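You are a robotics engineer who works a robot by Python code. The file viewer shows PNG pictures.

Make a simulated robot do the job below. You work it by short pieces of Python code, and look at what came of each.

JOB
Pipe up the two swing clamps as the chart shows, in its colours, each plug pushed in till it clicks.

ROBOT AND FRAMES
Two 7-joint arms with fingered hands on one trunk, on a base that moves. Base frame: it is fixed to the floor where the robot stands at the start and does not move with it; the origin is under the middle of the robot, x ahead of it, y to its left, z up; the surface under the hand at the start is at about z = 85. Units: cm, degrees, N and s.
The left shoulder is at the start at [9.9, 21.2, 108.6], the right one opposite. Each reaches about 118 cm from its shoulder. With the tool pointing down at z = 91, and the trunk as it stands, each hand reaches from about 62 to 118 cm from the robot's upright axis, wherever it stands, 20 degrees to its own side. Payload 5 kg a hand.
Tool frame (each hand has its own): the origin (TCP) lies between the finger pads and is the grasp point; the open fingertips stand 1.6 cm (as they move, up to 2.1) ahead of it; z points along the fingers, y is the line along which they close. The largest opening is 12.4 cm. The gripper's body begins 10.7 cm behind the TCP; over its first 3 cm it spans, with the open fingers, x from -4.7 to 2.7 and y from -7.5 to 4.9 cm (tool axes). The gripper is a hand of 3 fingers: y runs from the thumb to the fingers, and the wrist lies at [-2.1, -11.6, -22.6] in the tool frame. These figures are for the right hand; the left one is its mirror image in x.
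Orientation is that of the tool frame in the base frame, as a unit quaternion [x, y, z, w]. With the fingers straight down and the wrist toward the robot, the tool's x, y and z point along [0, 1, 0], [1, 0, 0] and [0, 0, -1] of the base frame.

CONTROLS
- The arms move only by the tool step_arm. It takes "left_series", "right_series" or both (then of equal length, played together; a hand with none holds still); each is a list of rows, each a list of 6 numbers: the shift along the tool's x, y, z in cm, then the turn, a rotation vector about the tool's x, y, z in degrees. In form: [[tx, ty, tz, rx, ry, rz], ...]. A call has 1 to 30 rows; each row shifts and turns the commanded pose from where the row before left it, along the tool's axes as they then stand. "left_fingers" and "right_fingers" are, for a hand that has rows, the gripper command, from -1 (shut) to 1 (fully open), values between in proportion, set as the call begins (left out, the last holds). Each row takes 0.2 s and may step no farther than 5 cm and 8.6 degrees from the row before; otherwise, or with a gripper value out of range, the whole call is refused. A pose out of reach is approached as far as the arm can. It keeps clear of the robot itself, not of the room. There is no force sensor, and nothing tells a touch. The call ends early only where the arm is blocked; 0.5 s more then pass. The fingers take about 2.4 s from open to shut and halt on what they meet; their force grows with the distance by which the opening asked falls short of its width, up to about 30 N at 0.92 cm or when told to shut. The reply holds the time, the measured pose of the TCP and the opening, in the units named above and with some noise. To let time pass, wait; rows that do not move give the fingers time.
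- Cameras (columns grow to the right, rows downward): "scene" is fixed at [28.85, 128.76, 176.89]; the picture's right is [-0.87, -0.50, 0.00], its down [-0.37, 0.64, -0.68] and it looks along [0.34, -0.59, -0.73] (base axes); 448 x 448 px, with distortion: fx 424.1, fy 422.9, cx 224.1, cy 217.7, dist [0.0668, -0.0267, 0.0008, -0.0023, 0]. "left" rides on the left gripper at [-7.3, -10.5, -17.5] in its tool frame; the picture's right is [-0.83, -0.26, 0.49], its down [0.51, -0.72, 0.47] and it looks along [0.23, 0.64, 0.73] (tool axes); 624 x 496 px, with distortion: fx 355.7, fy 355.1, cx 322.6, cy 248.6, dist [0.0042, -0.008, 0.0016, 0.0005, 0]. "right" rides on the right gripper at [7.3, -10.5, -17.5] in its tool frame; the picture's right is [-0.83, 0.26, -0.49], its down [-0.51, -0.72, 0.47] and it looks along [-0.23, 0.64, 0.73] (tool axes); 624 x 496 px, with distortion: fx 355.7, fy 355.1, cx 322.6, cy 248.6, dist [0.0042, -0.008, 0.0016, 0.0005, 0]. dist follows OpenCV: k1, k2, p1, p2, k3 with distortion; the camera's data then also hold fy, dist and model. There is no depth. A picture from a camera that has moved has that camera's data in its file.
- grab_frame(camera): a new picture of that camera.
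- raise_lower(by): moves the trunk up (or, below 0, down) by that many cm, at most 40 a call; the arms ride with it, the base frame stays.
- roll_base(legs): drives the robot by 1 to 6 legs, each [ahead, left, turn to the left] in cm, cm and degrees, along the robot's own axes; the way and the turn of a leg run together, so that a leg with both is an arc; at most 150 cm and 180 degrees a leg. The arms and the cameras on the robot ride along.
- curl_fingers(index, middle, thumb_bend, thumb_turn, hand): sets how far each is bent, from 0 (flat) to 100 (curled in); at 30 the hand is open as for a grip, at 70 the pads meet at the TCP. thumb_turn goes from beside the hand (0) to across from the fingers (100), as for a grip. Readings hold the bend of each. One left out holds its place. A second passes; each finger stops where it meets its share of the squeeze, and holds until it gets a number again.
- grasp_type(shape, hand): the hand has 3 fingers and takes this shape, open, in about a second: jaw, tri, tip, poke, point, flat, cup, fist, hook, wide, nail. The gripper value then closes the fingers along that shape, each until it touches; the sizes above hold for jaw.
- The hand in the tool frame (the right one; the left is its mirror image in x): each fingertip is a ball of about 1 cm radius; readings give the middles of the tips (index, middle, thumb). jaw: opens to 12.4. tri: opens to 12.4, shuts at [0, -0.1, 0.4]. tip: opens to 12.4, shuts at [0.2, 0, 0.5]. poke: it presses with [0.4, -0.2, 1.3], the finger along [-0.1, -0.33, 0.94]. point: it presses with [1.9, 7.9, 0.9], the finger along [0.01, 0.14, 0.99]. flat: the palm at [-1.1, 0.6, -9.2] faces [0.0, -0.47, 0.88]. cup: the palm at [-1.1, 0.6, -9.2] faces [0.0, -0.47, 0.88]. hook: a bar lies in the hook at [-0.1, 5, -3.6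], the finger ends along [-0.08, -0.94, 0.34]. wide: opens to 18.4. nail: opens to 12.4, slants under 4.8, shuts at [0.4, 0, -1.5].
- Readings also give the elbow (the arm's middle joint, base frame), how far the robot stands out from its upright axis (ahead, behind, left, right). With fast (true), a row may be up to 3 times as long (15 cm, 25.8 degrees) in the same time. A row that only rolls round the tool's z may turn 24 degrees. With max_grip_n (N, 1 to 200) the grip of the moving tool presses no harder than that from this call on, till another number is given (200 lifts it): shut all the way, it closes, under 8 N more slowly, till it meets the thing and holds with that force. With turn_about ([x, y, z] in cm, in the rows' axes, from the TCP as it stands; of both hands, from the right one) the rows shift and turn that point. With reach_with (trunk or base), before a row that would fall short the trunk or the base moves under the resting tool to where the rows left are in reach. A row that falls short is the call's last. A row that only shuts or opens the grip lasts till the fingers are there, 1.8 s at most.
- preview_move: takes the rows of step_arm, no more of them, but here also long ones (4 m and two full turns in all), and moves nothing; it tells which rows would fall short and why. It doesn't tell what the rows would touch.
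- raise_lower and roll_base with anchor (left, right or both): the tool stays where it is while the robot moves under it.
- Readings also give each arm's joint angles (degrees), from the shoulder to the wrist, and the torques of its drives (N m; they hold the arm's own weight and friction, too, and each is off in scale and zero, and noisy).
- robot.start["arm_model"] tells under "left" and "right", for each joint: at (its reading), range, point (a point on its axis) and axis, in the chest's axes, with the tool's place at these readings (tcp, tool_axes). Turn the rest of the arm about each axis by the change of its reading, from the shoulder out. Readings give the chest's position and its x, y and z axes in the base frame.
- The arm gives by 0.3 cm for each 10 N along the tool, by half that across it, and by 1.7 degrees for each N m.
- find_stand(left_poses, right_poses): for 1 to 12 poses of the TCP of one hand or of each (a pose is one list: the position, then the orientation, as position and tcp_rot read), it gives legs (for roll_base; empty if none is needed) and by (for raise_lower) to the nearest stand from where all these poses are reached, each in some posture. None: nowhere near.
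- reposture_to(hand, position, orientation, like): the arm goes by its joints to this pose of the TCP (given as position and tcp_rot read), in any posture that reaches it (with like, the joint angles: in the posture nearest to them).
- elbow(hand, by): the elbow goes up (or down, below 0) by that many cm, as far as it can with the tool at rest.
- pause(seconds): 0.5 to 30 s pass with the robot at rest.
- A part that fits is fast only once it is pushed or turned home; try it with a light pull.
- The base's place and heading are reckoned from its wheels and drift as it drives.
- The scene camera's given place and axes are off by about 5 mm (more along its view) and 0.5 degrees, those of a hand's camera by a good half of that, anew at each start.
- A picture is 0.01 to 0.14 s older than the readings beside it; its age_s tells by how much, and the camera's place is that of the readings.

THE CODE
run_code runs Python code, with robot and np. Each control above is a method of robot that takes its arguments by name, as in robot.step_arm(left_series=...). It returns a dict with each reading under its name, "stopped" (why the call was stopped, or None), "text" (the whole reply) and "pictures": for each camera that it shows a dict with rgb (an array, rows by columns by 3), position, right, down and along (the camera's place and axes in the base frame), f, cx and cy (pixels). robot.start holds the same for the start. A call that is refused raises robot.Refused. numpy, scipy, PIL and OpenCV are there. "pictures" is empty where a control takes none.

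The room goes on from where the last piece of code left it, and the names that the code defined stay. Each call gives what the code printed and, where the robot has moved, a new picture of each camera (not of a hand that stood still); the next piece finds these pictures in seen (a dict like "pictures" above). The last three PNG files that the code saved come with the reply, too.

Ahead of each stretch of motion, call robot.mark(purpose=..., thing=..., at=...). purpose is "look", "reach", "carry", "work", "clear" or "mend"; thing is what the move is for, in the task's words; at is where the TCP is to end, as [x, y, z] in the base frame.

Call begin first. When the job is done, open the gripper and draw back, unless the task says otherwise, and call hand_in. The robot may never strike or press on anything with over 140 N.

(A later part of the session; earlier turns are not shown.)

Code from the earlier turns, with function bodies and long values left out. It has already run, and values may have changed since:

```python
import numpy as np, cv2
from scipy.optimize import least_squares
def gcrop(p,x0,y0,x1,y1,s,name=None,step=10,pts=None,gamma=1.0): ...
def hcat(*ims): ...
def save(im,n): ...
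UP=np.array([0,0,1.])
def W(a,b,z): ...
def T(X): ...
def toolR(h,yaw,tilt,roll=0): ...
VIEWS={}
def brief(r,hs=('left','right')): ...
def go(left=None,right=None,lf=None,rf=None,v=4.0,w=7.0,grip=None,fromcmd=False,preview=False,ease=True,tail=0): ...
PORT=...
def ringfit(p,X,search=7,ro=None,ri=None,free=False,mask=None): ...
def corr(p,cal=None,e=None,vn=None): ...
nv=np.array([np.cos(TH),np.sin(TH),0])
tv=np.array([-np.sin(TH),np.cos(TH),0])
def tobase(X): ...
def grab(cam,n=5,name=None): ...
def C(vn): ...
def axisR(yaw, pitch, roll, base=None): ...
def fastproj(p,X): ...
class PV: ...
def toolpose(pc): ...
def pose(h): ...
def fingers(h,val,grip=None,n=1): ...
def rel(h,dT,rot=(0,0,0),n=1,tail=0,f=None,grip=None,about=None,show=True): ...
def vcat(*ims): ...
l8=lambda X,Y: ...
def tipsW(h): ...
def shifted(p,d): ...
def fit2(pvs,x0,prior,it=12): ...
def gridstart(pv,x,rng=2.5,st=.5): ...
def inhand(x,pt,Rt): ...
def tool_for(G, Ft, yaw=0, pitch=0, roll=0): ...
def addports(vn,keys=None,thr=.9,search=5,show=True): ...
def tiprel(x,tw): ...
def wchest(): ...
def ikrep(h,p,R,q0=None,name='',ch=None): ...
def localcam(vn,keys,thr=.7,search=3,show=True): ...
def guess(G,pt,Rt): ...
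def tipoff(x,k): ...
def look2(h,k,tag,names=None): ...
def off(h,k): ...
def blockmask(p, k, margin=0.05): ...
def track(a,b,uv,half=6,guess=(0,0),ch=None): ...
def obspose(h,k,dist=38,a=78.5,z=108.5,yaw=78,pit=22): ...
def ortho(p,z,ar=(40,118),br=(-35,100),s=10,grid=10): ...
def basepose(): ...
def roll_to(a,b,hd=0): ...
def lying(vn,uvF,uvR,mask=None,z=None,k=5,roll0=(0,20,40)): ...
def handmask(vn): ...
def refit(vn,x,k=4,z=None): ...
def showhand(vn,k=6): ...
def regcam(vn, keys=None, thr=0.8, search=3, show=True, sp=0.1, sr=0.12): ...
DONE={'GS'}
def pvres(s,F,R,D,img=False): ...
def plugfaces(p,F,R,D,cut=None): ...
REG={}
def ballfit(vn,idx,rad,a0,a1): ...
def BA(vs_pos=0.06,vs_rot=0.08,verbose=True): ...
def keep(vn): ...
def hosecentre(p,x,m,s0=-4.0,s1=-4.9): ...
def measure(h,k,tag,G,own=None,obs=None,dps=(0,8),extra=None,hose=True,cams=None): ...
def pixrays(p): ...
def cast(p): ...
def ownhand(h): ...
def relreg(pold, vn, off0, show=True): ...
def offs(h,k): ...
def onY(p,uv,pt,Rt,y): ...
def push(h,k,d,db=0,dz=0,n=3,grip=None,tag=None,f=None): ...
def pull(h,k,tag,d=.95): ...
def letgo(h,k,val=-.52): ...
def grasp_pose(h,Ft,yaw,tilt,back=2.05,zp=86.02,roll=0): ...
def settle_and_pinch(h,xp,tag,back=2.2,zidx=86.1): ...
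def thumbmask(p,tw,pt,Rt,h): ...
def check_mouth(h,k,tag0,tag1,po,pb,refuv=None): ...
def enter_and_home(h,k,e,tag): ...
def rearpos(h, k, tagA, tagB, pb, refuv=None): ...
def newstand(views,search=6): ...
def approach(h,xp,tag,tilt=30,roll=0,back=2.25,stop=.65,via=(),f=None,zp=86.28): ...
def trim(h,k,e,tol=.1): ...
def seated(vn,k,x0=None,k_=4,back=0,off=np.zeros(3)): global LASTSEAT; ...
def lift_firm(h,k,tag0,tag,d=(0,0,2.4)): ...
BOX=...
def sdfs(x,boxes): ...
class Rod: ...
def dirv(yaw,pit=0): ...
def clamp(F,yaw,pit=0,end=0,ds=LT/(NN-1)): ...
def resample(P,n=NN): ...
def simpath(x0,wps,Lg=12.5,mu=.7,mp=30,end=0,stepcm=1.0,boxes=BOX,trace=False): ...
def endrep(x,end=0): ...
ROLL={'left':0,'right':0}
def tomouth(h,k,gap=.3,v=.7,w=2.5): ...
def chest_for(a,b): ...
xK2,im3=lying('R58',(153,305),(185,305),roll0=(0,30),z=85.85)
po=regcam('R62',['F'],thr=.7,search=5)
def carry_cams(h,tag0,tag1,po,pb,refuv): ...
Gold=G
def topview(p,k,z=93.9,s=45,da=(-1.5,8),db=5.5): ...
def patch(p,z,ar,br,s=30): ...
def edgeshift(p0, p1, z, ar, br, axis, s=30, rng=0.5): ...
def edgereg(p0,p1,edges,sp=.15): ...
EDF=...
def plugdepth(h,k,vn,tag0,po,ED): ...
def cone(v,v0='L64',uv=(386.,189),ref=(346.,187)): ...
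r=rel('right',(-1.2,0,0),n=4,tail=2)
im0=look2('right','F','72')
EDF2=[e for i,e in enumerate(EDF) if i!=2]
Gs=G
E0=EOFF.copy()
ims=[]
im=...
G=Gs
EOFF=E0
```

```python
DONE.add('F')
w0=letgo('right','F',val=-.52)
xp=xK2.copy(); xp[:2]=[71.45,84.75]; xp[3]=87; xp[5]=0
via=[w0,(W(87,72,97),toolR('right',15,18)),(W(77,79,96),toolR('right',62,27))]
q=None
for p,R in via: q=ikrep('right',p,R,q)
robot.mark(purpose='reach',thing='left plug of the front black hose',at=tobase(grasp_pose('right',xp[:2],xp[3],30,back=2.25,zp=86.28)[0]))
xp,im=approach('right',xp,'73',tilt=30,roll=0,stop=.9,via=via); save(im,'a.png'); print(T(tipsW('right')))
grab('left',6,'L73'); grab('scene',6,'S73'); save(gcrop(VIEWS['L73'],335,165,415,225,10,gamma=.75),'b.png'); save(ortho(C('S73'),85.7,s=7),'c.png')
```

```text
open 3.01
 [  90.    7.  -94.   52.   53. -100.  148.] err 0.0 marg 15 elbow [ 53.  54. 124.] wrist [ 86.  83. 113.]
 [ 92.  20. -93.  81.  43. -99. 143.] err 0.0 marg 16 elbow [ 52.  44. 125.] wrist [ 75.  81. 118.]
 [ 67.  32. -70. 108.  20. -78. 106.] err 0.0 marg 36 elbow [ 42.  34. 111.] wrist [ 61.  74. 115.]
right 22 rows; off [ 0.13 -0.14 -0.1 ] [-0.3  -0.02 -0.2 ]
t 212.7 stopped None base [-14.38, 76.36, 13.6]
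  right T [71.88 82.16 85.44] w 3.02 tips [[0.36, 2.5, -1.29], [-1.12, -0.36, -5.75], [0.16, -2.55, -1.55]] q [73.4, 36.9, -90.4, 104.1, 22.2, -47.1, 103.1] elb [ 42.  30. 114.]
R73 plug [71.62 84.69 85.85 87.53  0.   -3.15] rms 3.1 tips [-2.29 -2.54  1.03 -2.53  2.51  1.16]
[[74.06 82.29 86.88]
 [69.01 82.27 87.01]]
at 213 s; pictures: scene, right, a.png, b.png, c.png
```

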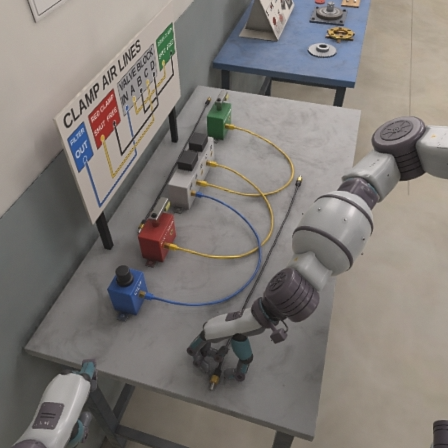

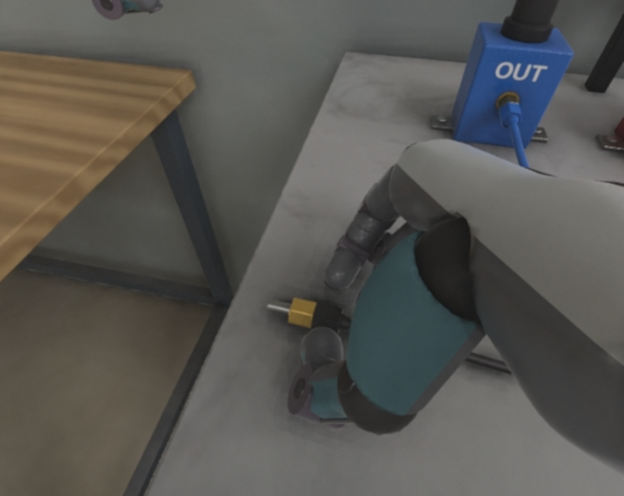

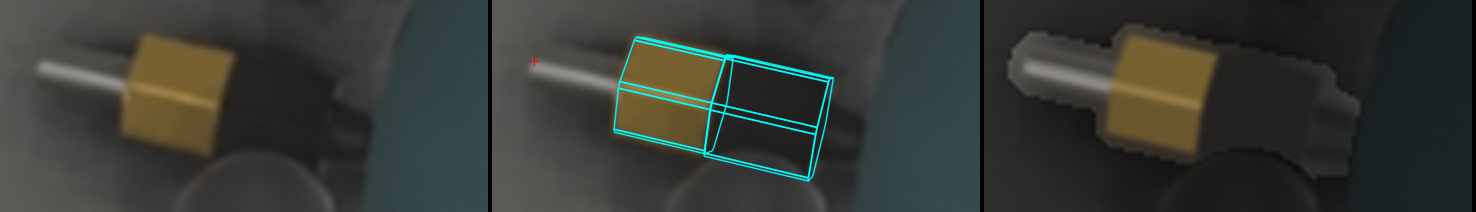

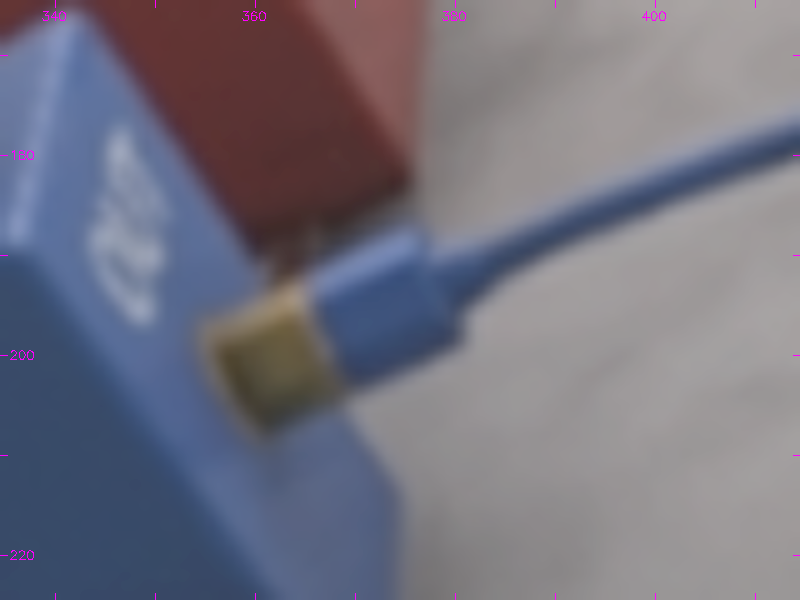

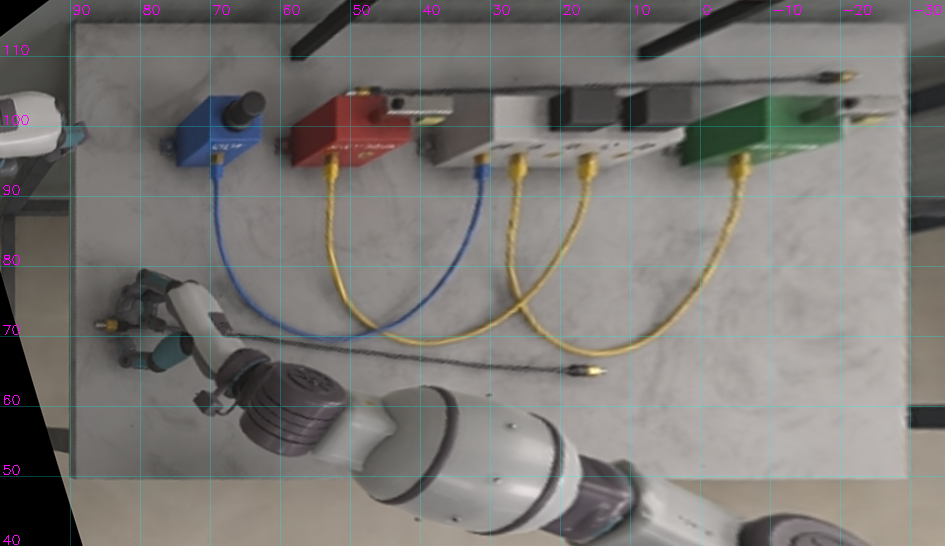

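```python
def settle_and_pinch(h,xp,tag,back=2.3,zidx=86.05):
    tw=tipsW(h); q=tiprel(xp,tw); mid=q.mean(0); Rr_=np.array([nv,tv,UP])@axisR(xp[3],0,0)
    lat=mid[1]+(0.07 if h=='left' else -0.07)
    d=Rr_@np.array([-back-mid[0],-lat,0]); z=T(tw)[:,2]; d[2]=zidx-min(z[0],z[1]-.1); print('move',d)
    r=rel(h,d,n=2,tail=1); print(T(tipsW(h)),r[h+'_joint torques'])
    H=h[0].upper(); grab(h,6,H+tag+'a'); x1,im=refit(H+tag+'a',xp)
    r=fingers(h,-1,grip=6,n=4); grab(h,6,H+tag); x2,im2=refit(H+tag,x1); tp=np.array(r[h+'_fingertips']); global TIPD; TIPD=np.linalg.norm(tp[0]-tp[2]); print('tip distance %.2f'%TIPD)
    return x2,vcat(im,im2)
xq,im=settle_and_pinch('right',xp,'74',back=2.3,zidx=86.0); save(im,'a.png')
if 2.85<TIPD<3.3 and abs(xq[3]-xp[3])<7:
    im=lift_firm('right','RF','74','75'); save(hcat(im,showhand('R61')),'b.png')
```

```text
move [-0.08  0.11 -0.88]
t 213.6 None moved [-0.02  0.15 -0.93] turn [ 0.06 -0.01 -0.05] now [71.56 82.91 84.66] w 3.01 tips [0.36, 2.5, -1.29] [0.33, -2.49, -1.57]
[[74.04 82.44 85.96]
 [69.05 82.56 86.19]] [33.05, -0.31, 23.16, 4.0, -0.73, 1.21, 0.49]
R74a plug [71.61 84.74 85.85 86.92  0.   -4.7 ] rms 2.9 tips [-2.17 -2.55  0.11 -2.32  2.44  0.34]
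t 215.6 stopped None base [-14.38, 76.36, 13.6]
  right T [71.9  82.32 84.59] w 0.9 tips [[0.56, 1.22, -1.36], [-1.15, -0.31, -6.67], [0.29, -1.84, -1.68]] q [72.9, 36.6, -91.0, 103.2, 21.4, -46.5, 103.7] elb [ 42.  31. 114.]
R74 plug [71.28 84.79 85.85 89.51  0.   -4.83] rms 3.6 tips [-2.11 -1.51  0.27 -2.35  1.56  0.41]
tip distance 3.09
t 216.7 None moved [-0.08  0.14  2.39] turn [0.13 0.04 0.07] now [71.49 83.07 87.05] w 0.78 tips [0.56, 1.22, -1.36] [0.26, -1.85, -1.67]
t 217.5 stopped None base [-14.38, 76.36, 13.6]
  right T [71.7  82.32 87.05] w 0.7 tips [[0.56, 1.22, -1.36], [-1.21, -0.35, -6.94], [0.26, -1.85, -1.67]] q [74.2, 37.2, -90.2, 105.2, 23.3, -48.2, 102.8] elb [ 42.  31. 115.]
at 218 s; pictures: scene, right, a.png, b.png
```

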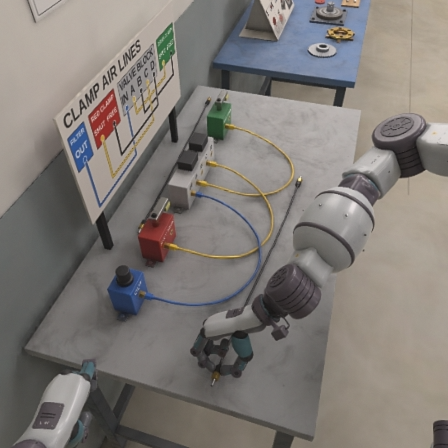

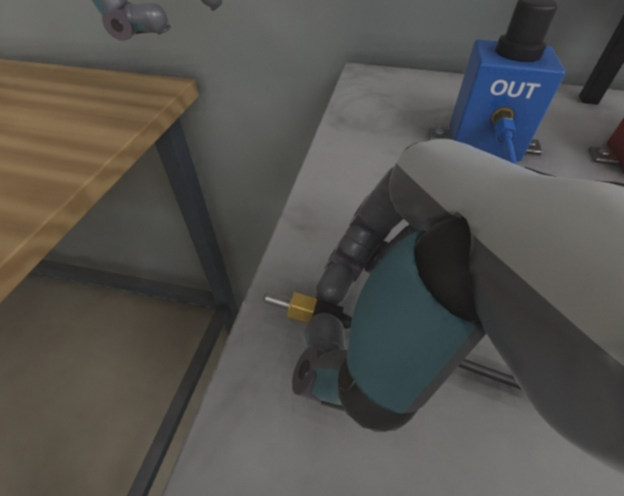

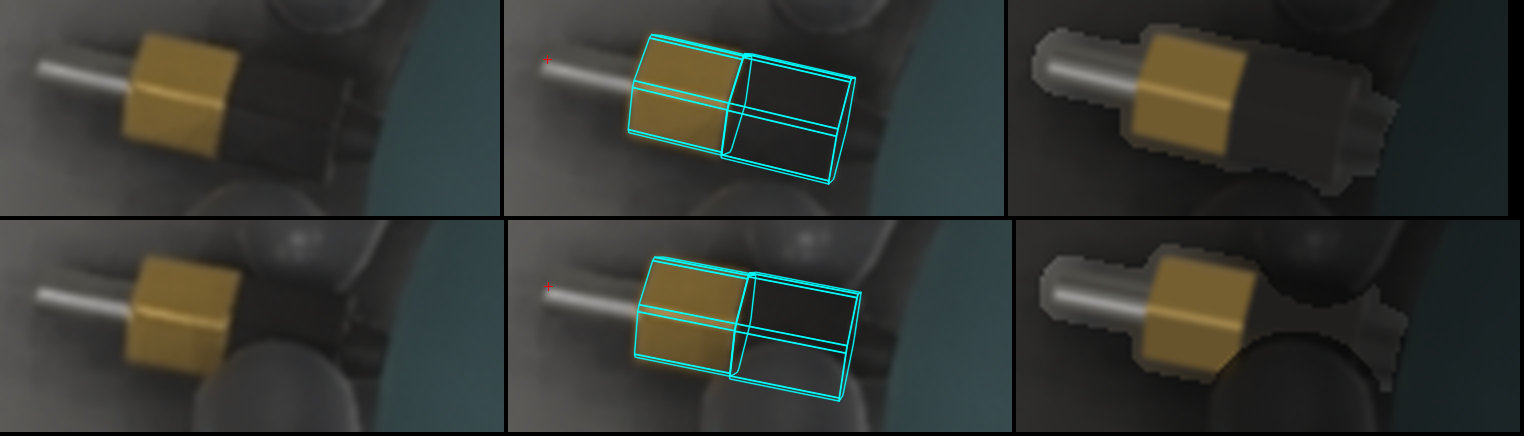

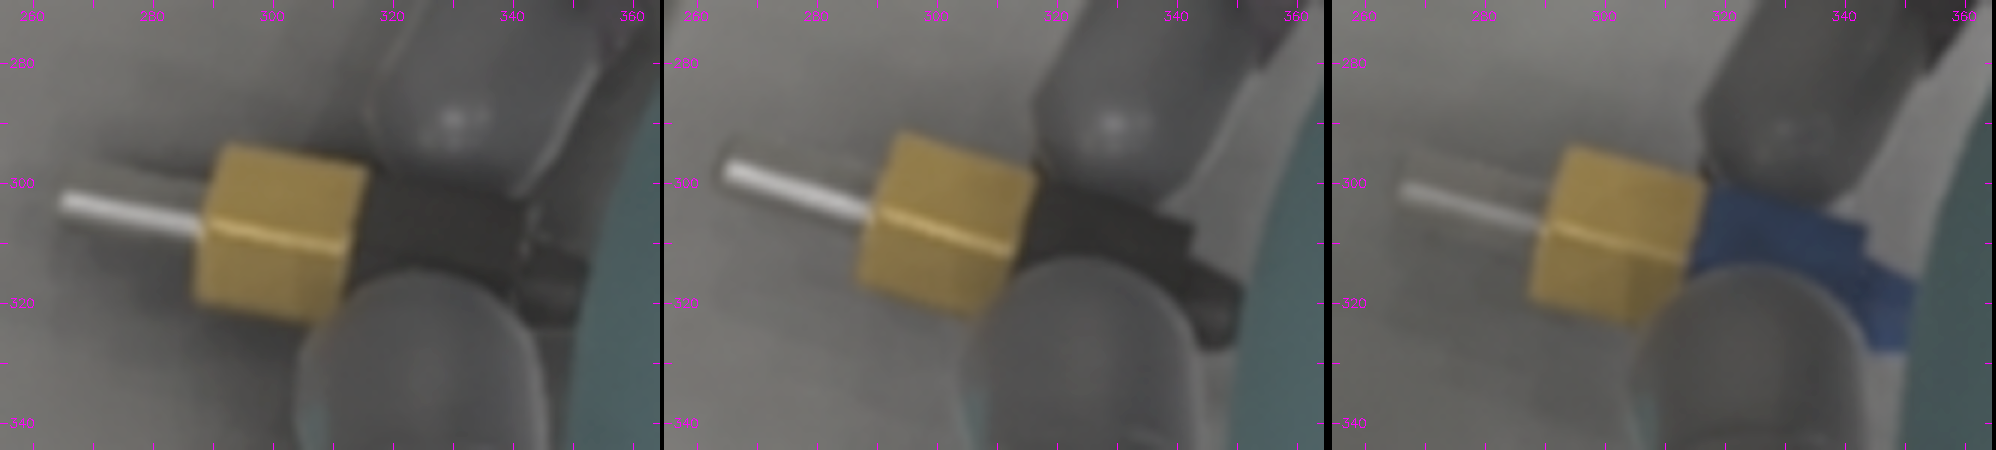

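```python
xk,L=resample([[71.5,86.3,89],[71.2,79,87.5],[70,63,85.5],[67.6,45,85.4],[65.6,28,85.4],[65,13.5,85.85]]); print(L)
st=(71.4,84.8,88.7,87,12); fin=[(90,50.7,89.45,0,0),(94.45,50.7,89.45,0,0)]
PAR=[dict(Lg=14,mu=.1,mp=50),dict(Lg=14,mu=.125,mp=60),dict(Lg=14,mu=.17,mp=110)]
cand={'a':[st,(70,82,95,85,8),(70,70,100,65,0),(76,57,100,30,0),(85,51.5,93.5,5,0)]+fin,
'b':[st,(69,82,94,86,8),(66,66,96,80,0),(72,52,98,40,0),(84,50,94,8,0)]+fin,
'c':[st,(68,82,94,88,8),(65,62,95,85,0),(72,50,98,45,0),(84,49.5,94,10,0)]+fin,
'd':[st,(70,82,95,86,8),(72,66,99,78,0),(80,54,99,45,0),(86.5,51,93,10,0)]+fin}
for nm,wps in cand.items():
    for pr in PAR:
        tr=simpath(xk,wps,boxes=BOX[:1],stepcm=1.3,**pr); print(nm,list(pr.values()),endrep(tr[-1]),'| min a',np.round([t[:,0].min() for t in tr[2:]],0),'tip',[tuple(np.round(t[-1,:2]).astype(int).tolist()) for t in tr[2:-1]])
```

```text
73.44804134006014
a [14, 0.1, 50] tip (65.6,-0.8,85.9) yaw -79 mina 62.7 | min a [63. 57. 58. 60. 63.] tip [(65, 4), (67, 0), (67, 0), (66, -1)]
a [14, 0.125, 60] tip (66.1,0.6,85.9) yaw -74 mina 61.9 | min a [63. 56. 57. 59. 62.] tip [(65, 4), (67, 1), (67, 1), (67, 1)]
a [14, 0.17, 110] tip (66.0,1.2,85.8) yaw -72 mina 61.2 | min a [63. 56. 56. 58. 61.] tip [(64, 6), (66, 1), (67, 2), (67, 1)]
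b [14, 0.1, 50] tip (64.2,-5.2,85.9) yaw -93 mina 64.2 | min a [63. 57. 63. 64. 64.] tip [(65, -3), (67, -9), (66, -9), (65, -7)]
b [14, 0.125, 60] tip (64.8,-5.9,85.9) yaw -94 mina 64.8 | min a [64. 56. 62. 65. 65.] tip [(65, -3), (67, -8), (66, -8), (65, -7)]
b [14, 0.17, 110] tip (59.0,-1.2,85.8) yaw -135 mina 59.0 | min a [61. 61. 60. 59. 59.] tip [(61, 6), (61, 7), (60, 6), (59, 3)]
c [14, 0.1, 50] tip (63.6,-5.2,85.9) yaw -95 mina 63.6 | min a [64. 59. 64. 64. 64.] tip [(65, -8), (67, -13), (65, -11), (64, -7)]
c [14, 0.125, 60] tip (64.1,-6.0,85.9) yaw -96 mina 64.1 | min a [64. 58. 64. 64. 64.] tip [(65, -7), (66, -13), (65, -11), (64, -8)]
c [14, 0.17, 110] tip (59.0,5.4,85.8) yaw -173 mina 59.0 | min a [61. 61. 60. 60. 59.] tip [(61, 8), (61, 9), (60, 9), (60, 7)]
d [14, 0.1, 50] tip (61.9,-4.6,85.9) yaw -97 mina 61.9 | min a [64. 62. 62. 62. 62.] tip [(64, -1), (63, -8), (63, -8), (62, -6)]
d [14, 0.125, 60] tip (62.7,-5.2,85.9) yaw -96 mina 62.7 | min a [64. 61. 62. 63. 63.] tip [(64, -1), (64, -7), (64, -7), (63, -7)]
d [14, 0.17, 110] tip (63.3,-4.8,85.8) yaw -91 mina 63.3 | min a [63. 59. 60. 62. 63.] tip [(63, -1), (64, -5), (64, -5), (64, -5)]
at 218 s; pictures: none, as the robot has not moved
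```

```python
G=Gold; ROLL['right']=6; REG['right']=np.array([.05,.2,0.]); X=T(PORT['RF']-W(*REG['right']))
wr=[tool_for(G,(70,82,95),86,8),tool_for(G,(72,66,99),76,0,0),tool_for(G,(80,54,99),42,0,3),tool_for(G,(86.5,51,93),8,0,6),tool_for(G,(X[0]-4.5,X[1],X[2]),0,0,6)]
wl=[obspose('left','RF',dist=41,a=79,yaw=76)]
print(T(wl[0][0]),REG['right'],T(REG['right']))
q=None
for p,R in wr: q=ikrep('right',p,R,q)
rr=go(left=wl,right=wr,v=3.5,preview=True)
if 'every row is in reach' in rr['text']:
    robot.mark(purpose='carry',thing='black plug to FREE of the red clamp',at=tobase(wr[-1][0]))
    r=go(left=wl,right=wr,v=3.5,tail=3); brief(r)
    im=look2('right','RF','76'); save(im,'a.png')
```

```text
[90.02 77.68 96.21] [0.05 0.2  0.  ] [0.1  0.18 0.  ]
 [ 64.  38. -69. 113.  29. -67.  83.] err 0.0 marg 31 elbow [ 39.  30. 111.] wrist [ 58.  70. 114.]
 [ 72.  52. -72. 117.  36. -72.  85.] err 0.0 marg 27 elbow [ 35.  22. 119.] wrist [ 59.  59. 120.]
 [ 81.  52. -79. 107.  38. -83. 109.] err 0.0 marg 32 elbow [ 37.  21. 123.] wrist [ 66.  55. 120.]
 [ 82.  40. -82.  87.  42. -94. 135.] err 0.0 marg 21 elbow [ 43.  29. 121.] wrist [ 75.  59. 115.]
 [ 79.  34. -80.  76.  40. -94. 138.] err 0.0 marg 21 elbow [ 45.  33. 119.] wrist [ 80.  60. 111.]
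21 rows every row is in reach
left fingertips at the last pose, as now bent (base frame): [[70.0, 94.3, 98.6], [69.5, 99.0, 101.5], [67.8, 98.7, 96.9]]
right fingertips at the last pose, as now bent (base frame): [[74.2, 67.9, 90.1], [71.0, 68.1, 95.2], [73.1, 70.7, 90.6]]
left 24 rows; off [0.13 0.11 0.08] [ 0.08 -0.04  0.12]
right 24 rows; off [-0.02  0.    0.09] [ 0.06 -0.33  0.12]
t 222.4 stopped None base [-14.39, 76.35, 13.6]
  left T [90.28 76.99 96.35] w 3.16 tips [[-0.42, 2.58, -1.35], [1.3, -0.41, -5.69], [-0.31, -2.59, -1.61]] q [75.7, 23.6, -62.7, 58.8, 111.7, -53.5, -65.2] elb [ 48. 115. 115.]
  right T [87.99 49.59 88.63] w 0.61 tips [[0.64, 1.09, -1.4], [-1.15, -0.26, -7.13], [0.26, -1.85, -1.67]] q [82.5, 34.4, -85.0, 75.9, 43.4, -92.0, 139.7] elb [ 46.  33. 121.]
at 222 s; pictures: scene, right, left, a.png
```

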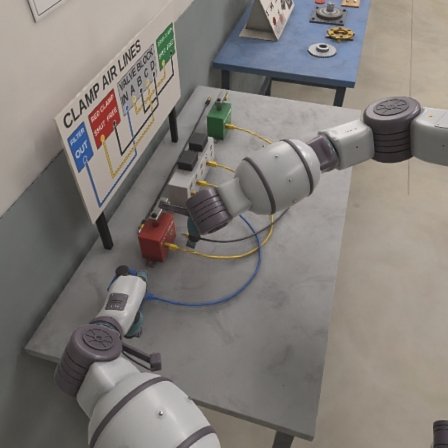

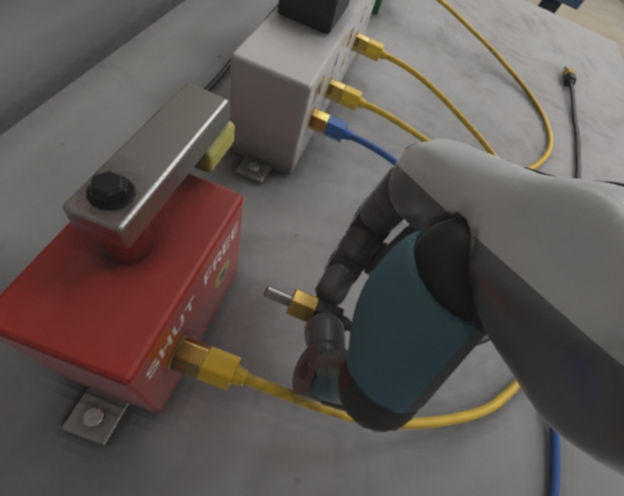

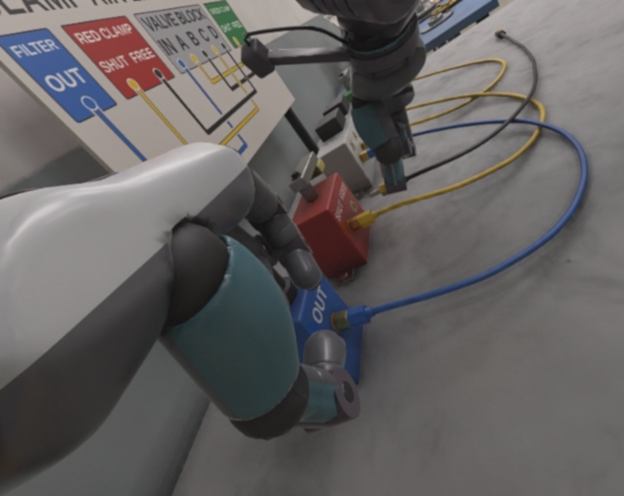

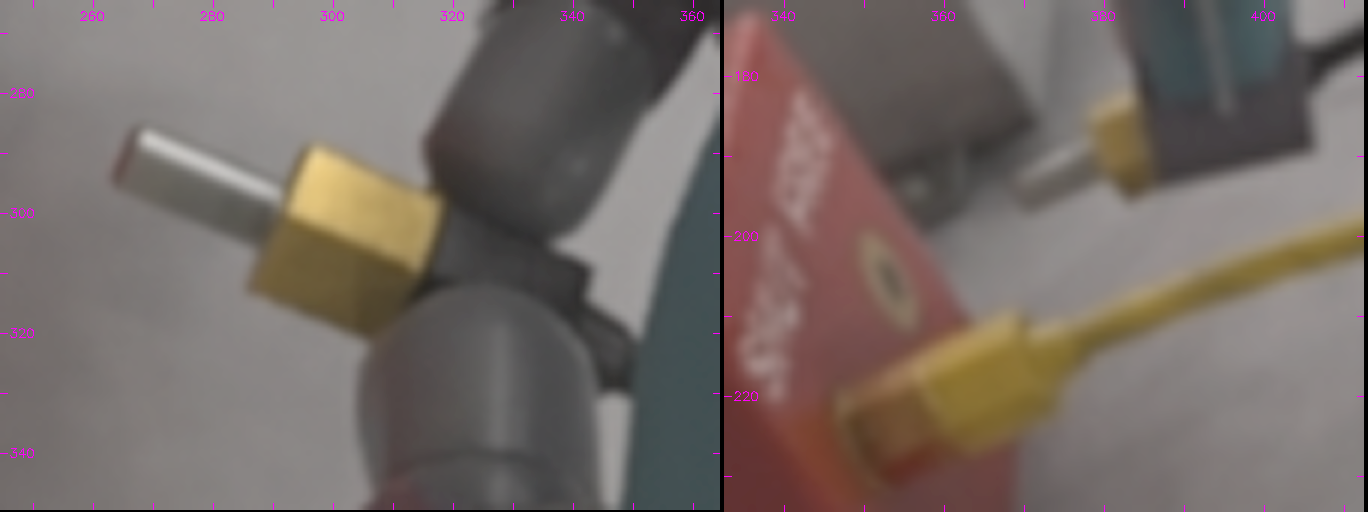

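```python
po=regcam('R76',['RF'],thr=.7,search=6); pb=regcam('L76',['RF'],thr=.7,search=4)
G,x,im=measure('right','RF','76',G,cams=(po,pb)); save(im,'a.png'); print(G,REG,offs('right','RF'))
save(hcat(topview(po,'RF',da=(-1.5,8),db=9,s=35),np.clip(patch(po,85.45,(94,101),(57,63),48),0,255).astype(np.uint8)),'b.png')
```

```text
R76 no ports
L76 no ports
   [89.94 50.51 89.52  0.3   1.52 10.31] obs rms 4.3 du -1.84 hose 0.06 TIP OFF [-3.   -0.21  0.09] tips [-1.91 -1.31  0.76 -2.36  1.59  1.24]
   [89.94 50.5  89.51  0.19  1.27 10.27] obs rms 4.0 du -1.77 hose 0.03 TIP OFF [-3.   -0.21  0.08] tips [-1.91 -1.31  0.76 -2.37  1.59  1.24]
{'f': array([ 2.31, -0.12, -0.1 ]), 'R': array([[ 0.97,  0.03,  0.23],
       [ 0.01, -1.  ,  0.07],
       [ 0.23, -0.07, -0.97]])} {'right': array([0., 0., 0.]), 'left': array([-0.06,  0.09, -0.09])} [-3.   -0.21  0.08]
at 222 s; pictures: a.png, b.png
```

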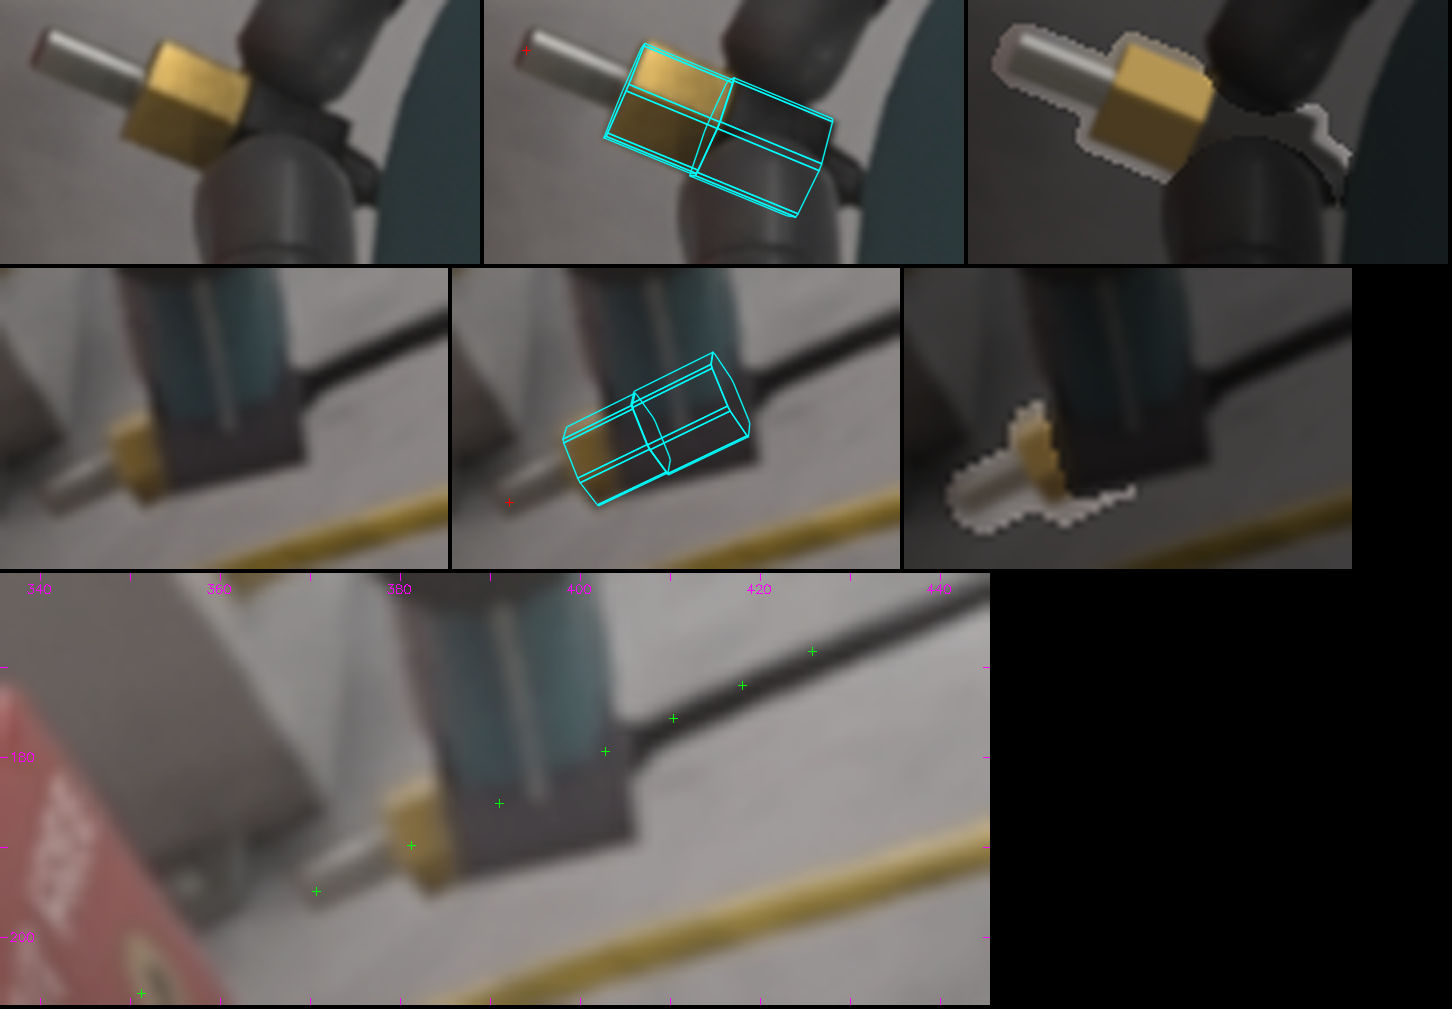

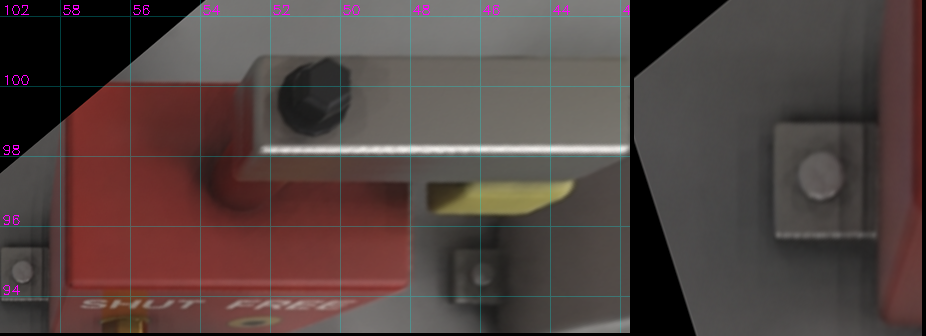

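```python
ims=[]
for vn in ('R76','L76'):
    q=corr(VIEWS[vn]); f=ringfit(q,PORT['RF'],6,ro=.91,ri=.36); u=fastproj(q,PORT['RF']); print(vn,f,u)
    ims.append(gcrop(q,u[0]-20,u[1]-20,u[0]+20,u[1]+20,14,pts=np.array([u,f[0]])))
save(hcat(*ims),'a.png')
```

```text
R76 (array([222.29, 273.01]), np.float64(0.6211205698975849), array([0.8])) [216.06 275.16]
L76 (array([353.11, 205.32]), np.float64(0.6499920239848341), array([0.69])) [353.01 206.2 ]
at 222 s; pictures: a.png
```

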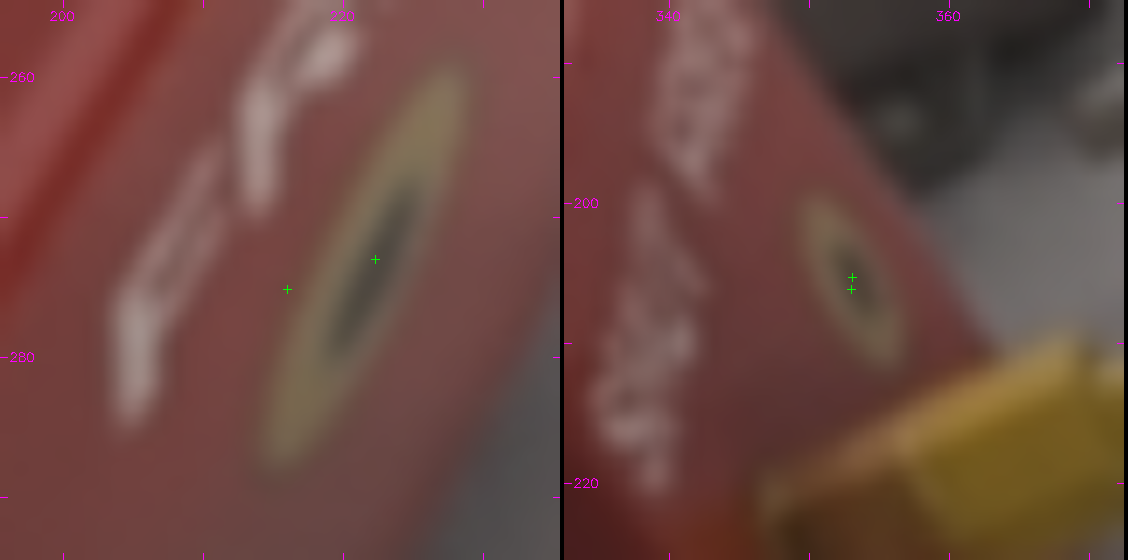

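```python
def regman(vn,obs,sp=.12,sr=.12):
    p=VIEWS[vn]; X=np.array([PORT[k] for k in obs]); uv=np.array(list(obs.values()),float)
    s=least_squares(lambda v:np.r_[((fastproj(corr(p,vn=v),X)-uv)/.15).ravel(),v[:3]/sp,v[3:]/sr],np.zeros(6)); print(vn,'manual',T(s.x[:3]),s.x[3:]); return corr(p,vn=s.x)
po=regman('R76',{'RF':(221.6,274.0)}); pb=regman('L76',{'RF':(353.2,205.55)})
G,x,im=measure('right','RF','76',G,cams=(po,pb)); save(im,'a.png'); print(G,REG,offs('right','RF'))
save(hcat(topview(po,'RF',da=(-1.5,8),db=9,s=35),np.clip(patch(po,85.45,(94,101),(57,63),48),0,255).astype(np.uint8)),'b.png')
```

```text
R76 manual [ 0.22  0.16 -0.02] [ 0.07 -0.06  0.04]
L76 manual [ 0.03  0.03 -0.03] [0.03 0.   0.03]
   [90.22 50.8  89.71  1.52  3.7  10.18] obs rms 4.5 du 0.05 hose 0.08 TIP OFF [-2.73  0.11  0.35] tips [-1.95 -1.38  0.6  -2.32  1.53  1.1 ]
   [90.22 50.79 89.7   1.53  3.63 10.23] obs rms 4.3 du 0.06 hose 0.13 TIP OFF [-2.73  0.11  0.33] tips [-1.95 -1.37  0.62 -2.32  1.54  1.11]
{'f': array([ 2.39, -0.24, -0.29]), 'R': array([[ 0.98, -0.  ,  0.19],
       [-0.02, -1.  ,  0.07],
       [ 0.19, -0.08, -0.98]])} {'right': array([ 0.2 ,  0.23, -0.03]), 'left': array([-0.06,  0.09, -0.09])} [-2.73  0.1   0.33]
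at 222 s; pictures: a.png, b.png
```

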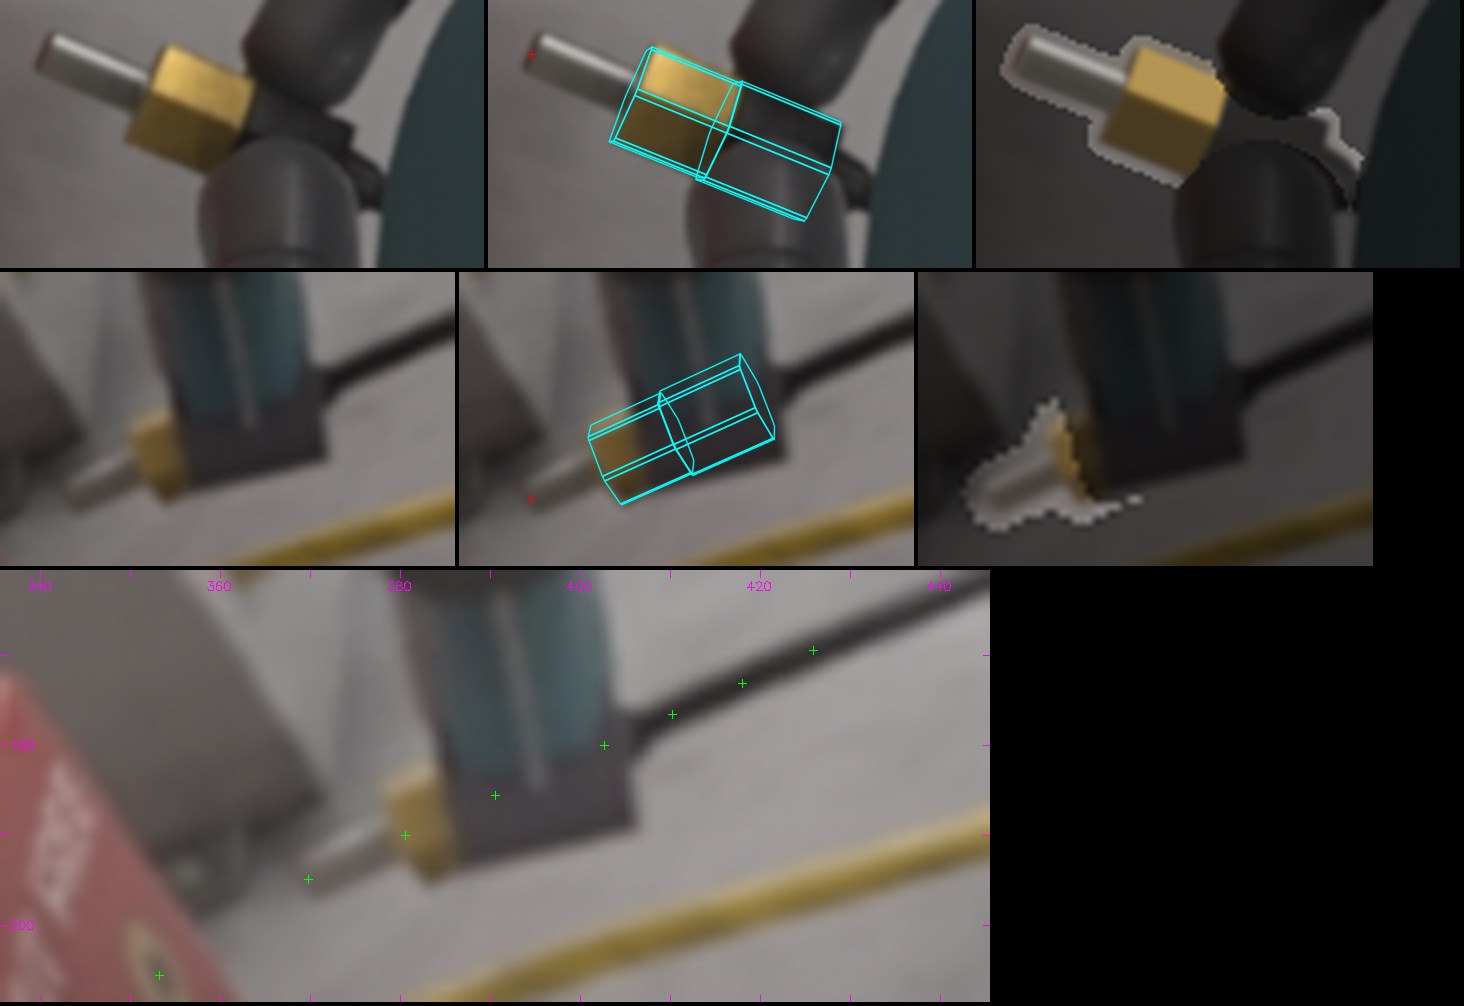

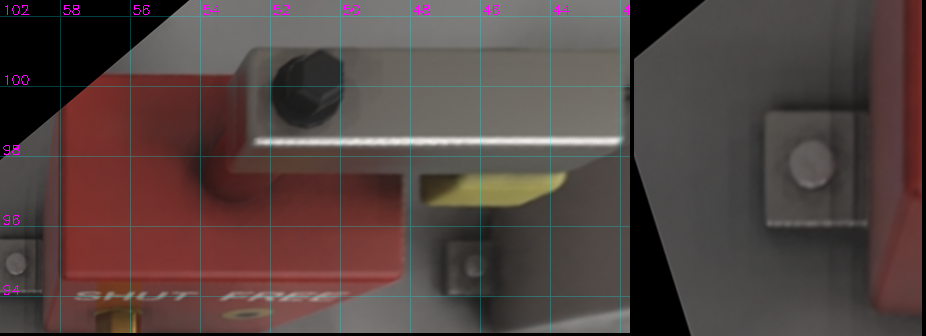

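```python
EDR=[(93.85,(95,98),(56.9,58.9),'b'),(93.85,(94.9,96.3),(47.4,49.2),'b'),(93.85,(93.7,95.4),(51,55),'a'),(93.85,(99.5,101.1),(54.5,56),'a'),(85.4,(96.5,98.2),(59.3,61.2),'b')]
r=tomouth('right','RF',v=.8,gap=.35); im0=look2('right','RF','77')
e,im=check_mouth('right','RF','76','77',po,pb,refuv=(342,198)); print(e); save(im,'a.png')
pn,pbs=carry_cams('right','76','77',po,pb,(342,198)); pn2=edgereg(po,pn,EDR,sp=.15); print('by edges',tipoff(guess(G,*toolpose(pn2)),'RF'))
```

```text
right 8 rows; off [ 0.07 -0.09  0.04] [-0.04 -0.02 -0.12]
predicted tip off [-0.28 -0.1   0.04] [83.4, 30.0, -84.0, 66.9, 45.7, -92.6, 135.0] [43.26, -0.05, 21.08, 0.22, -1.23, 0.22, 0.38]
read pose: tip off [-0.28 -0.1   0.04] angles [-0.07  0.08] | side view px [0.2  0.57] ref [ 0.25 -0.11] -> extra dz -0.08 (or db 0.17)
[-0.28 -0.1  -0.04]
edge shifts [-0.11 -0.18  0.05  0.01 -0.14] camera change [-0.02  0.13 -0.04] left [ 0.02 -0.02  0.03 -0.03 -0.01]
by edges [-0.3   0.03 -0.  ]
at 224 s; pictures: scene, right, a.png
```

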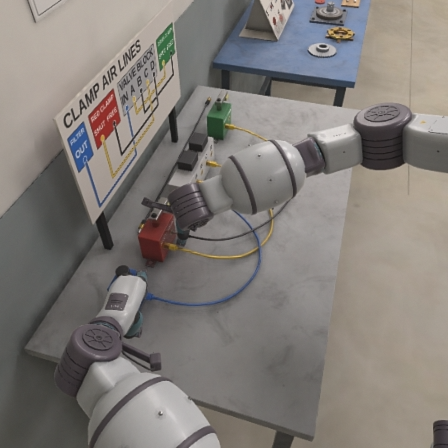

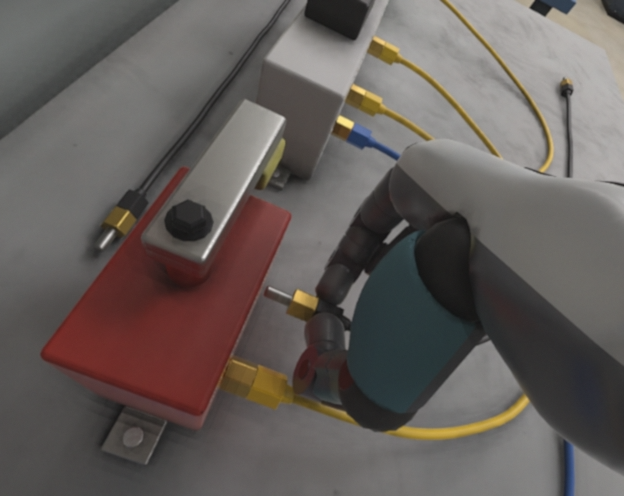

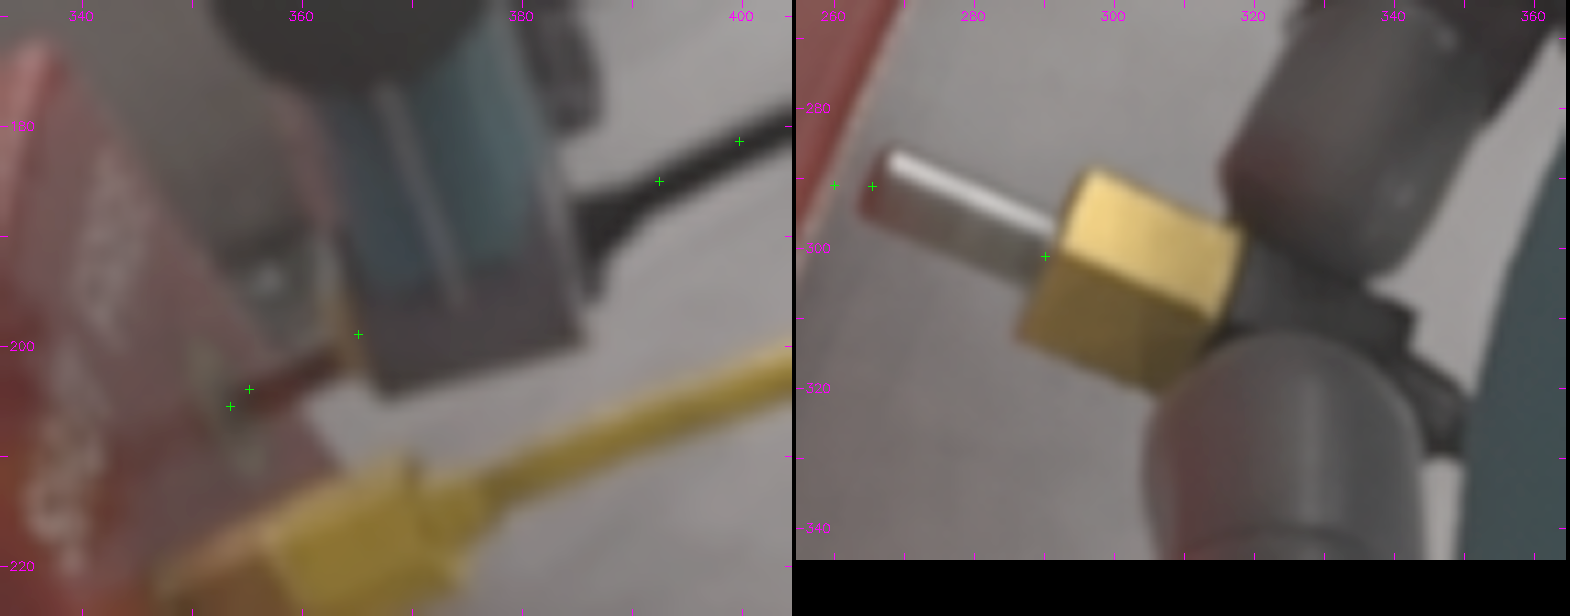

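```python
REG['right']=REG['right']+W(-.02,.11,-.04)
im=enter_and_home('right','RF',np.array([-.3,0,-.03]),'78'); save(im,'a.png')
```

```text
t 225.6 None moved [ 0.86 -0.12  0.08] turn [-0.03  0.12 -0.04] now [90.98 50.21 88.86] w 0.56 tips [0.64, 1.09, -1.4] [0.35, -1.68, -1.56]
  by hand pose [ 0.56 -0.11  0.07] torques [45.19, -1.13, 21.32, -0.15, -1.91, 0.83, 0.6]
   R78a F - port [-1.05 -0.09  0.09] angles [-0.14 -0.25 10.25] rms 7.3 tips [-1.86 -1.38  0.6  -2.13  1.37  0.99]
depth 0.47 slip 0.09 wrist torque change 0.61
t 227.9 None moved [ 1.42  0.05 -0.04] turn [ 0.07 -0.16  0.02] now [92.4  50.25 88.82] w 0.39 tips [0.55, 1.09, -1.27] [0.2, -1.68, -1.62]
  by hand pose [ 1.98 -0.07  0.04] torques [53.11, -2.91, 23.77, -1.39, -3.89, 3.24, 0.87]
   R78 F - port [ 0.12 -0.16  0.06] angles [-1.04 -0.16  9.15] rms 4.9 tips [-1.66 -1.28  0.45 -2.06  1.44  1.01]
at 228 s; pictures: scene, right, a.png
```

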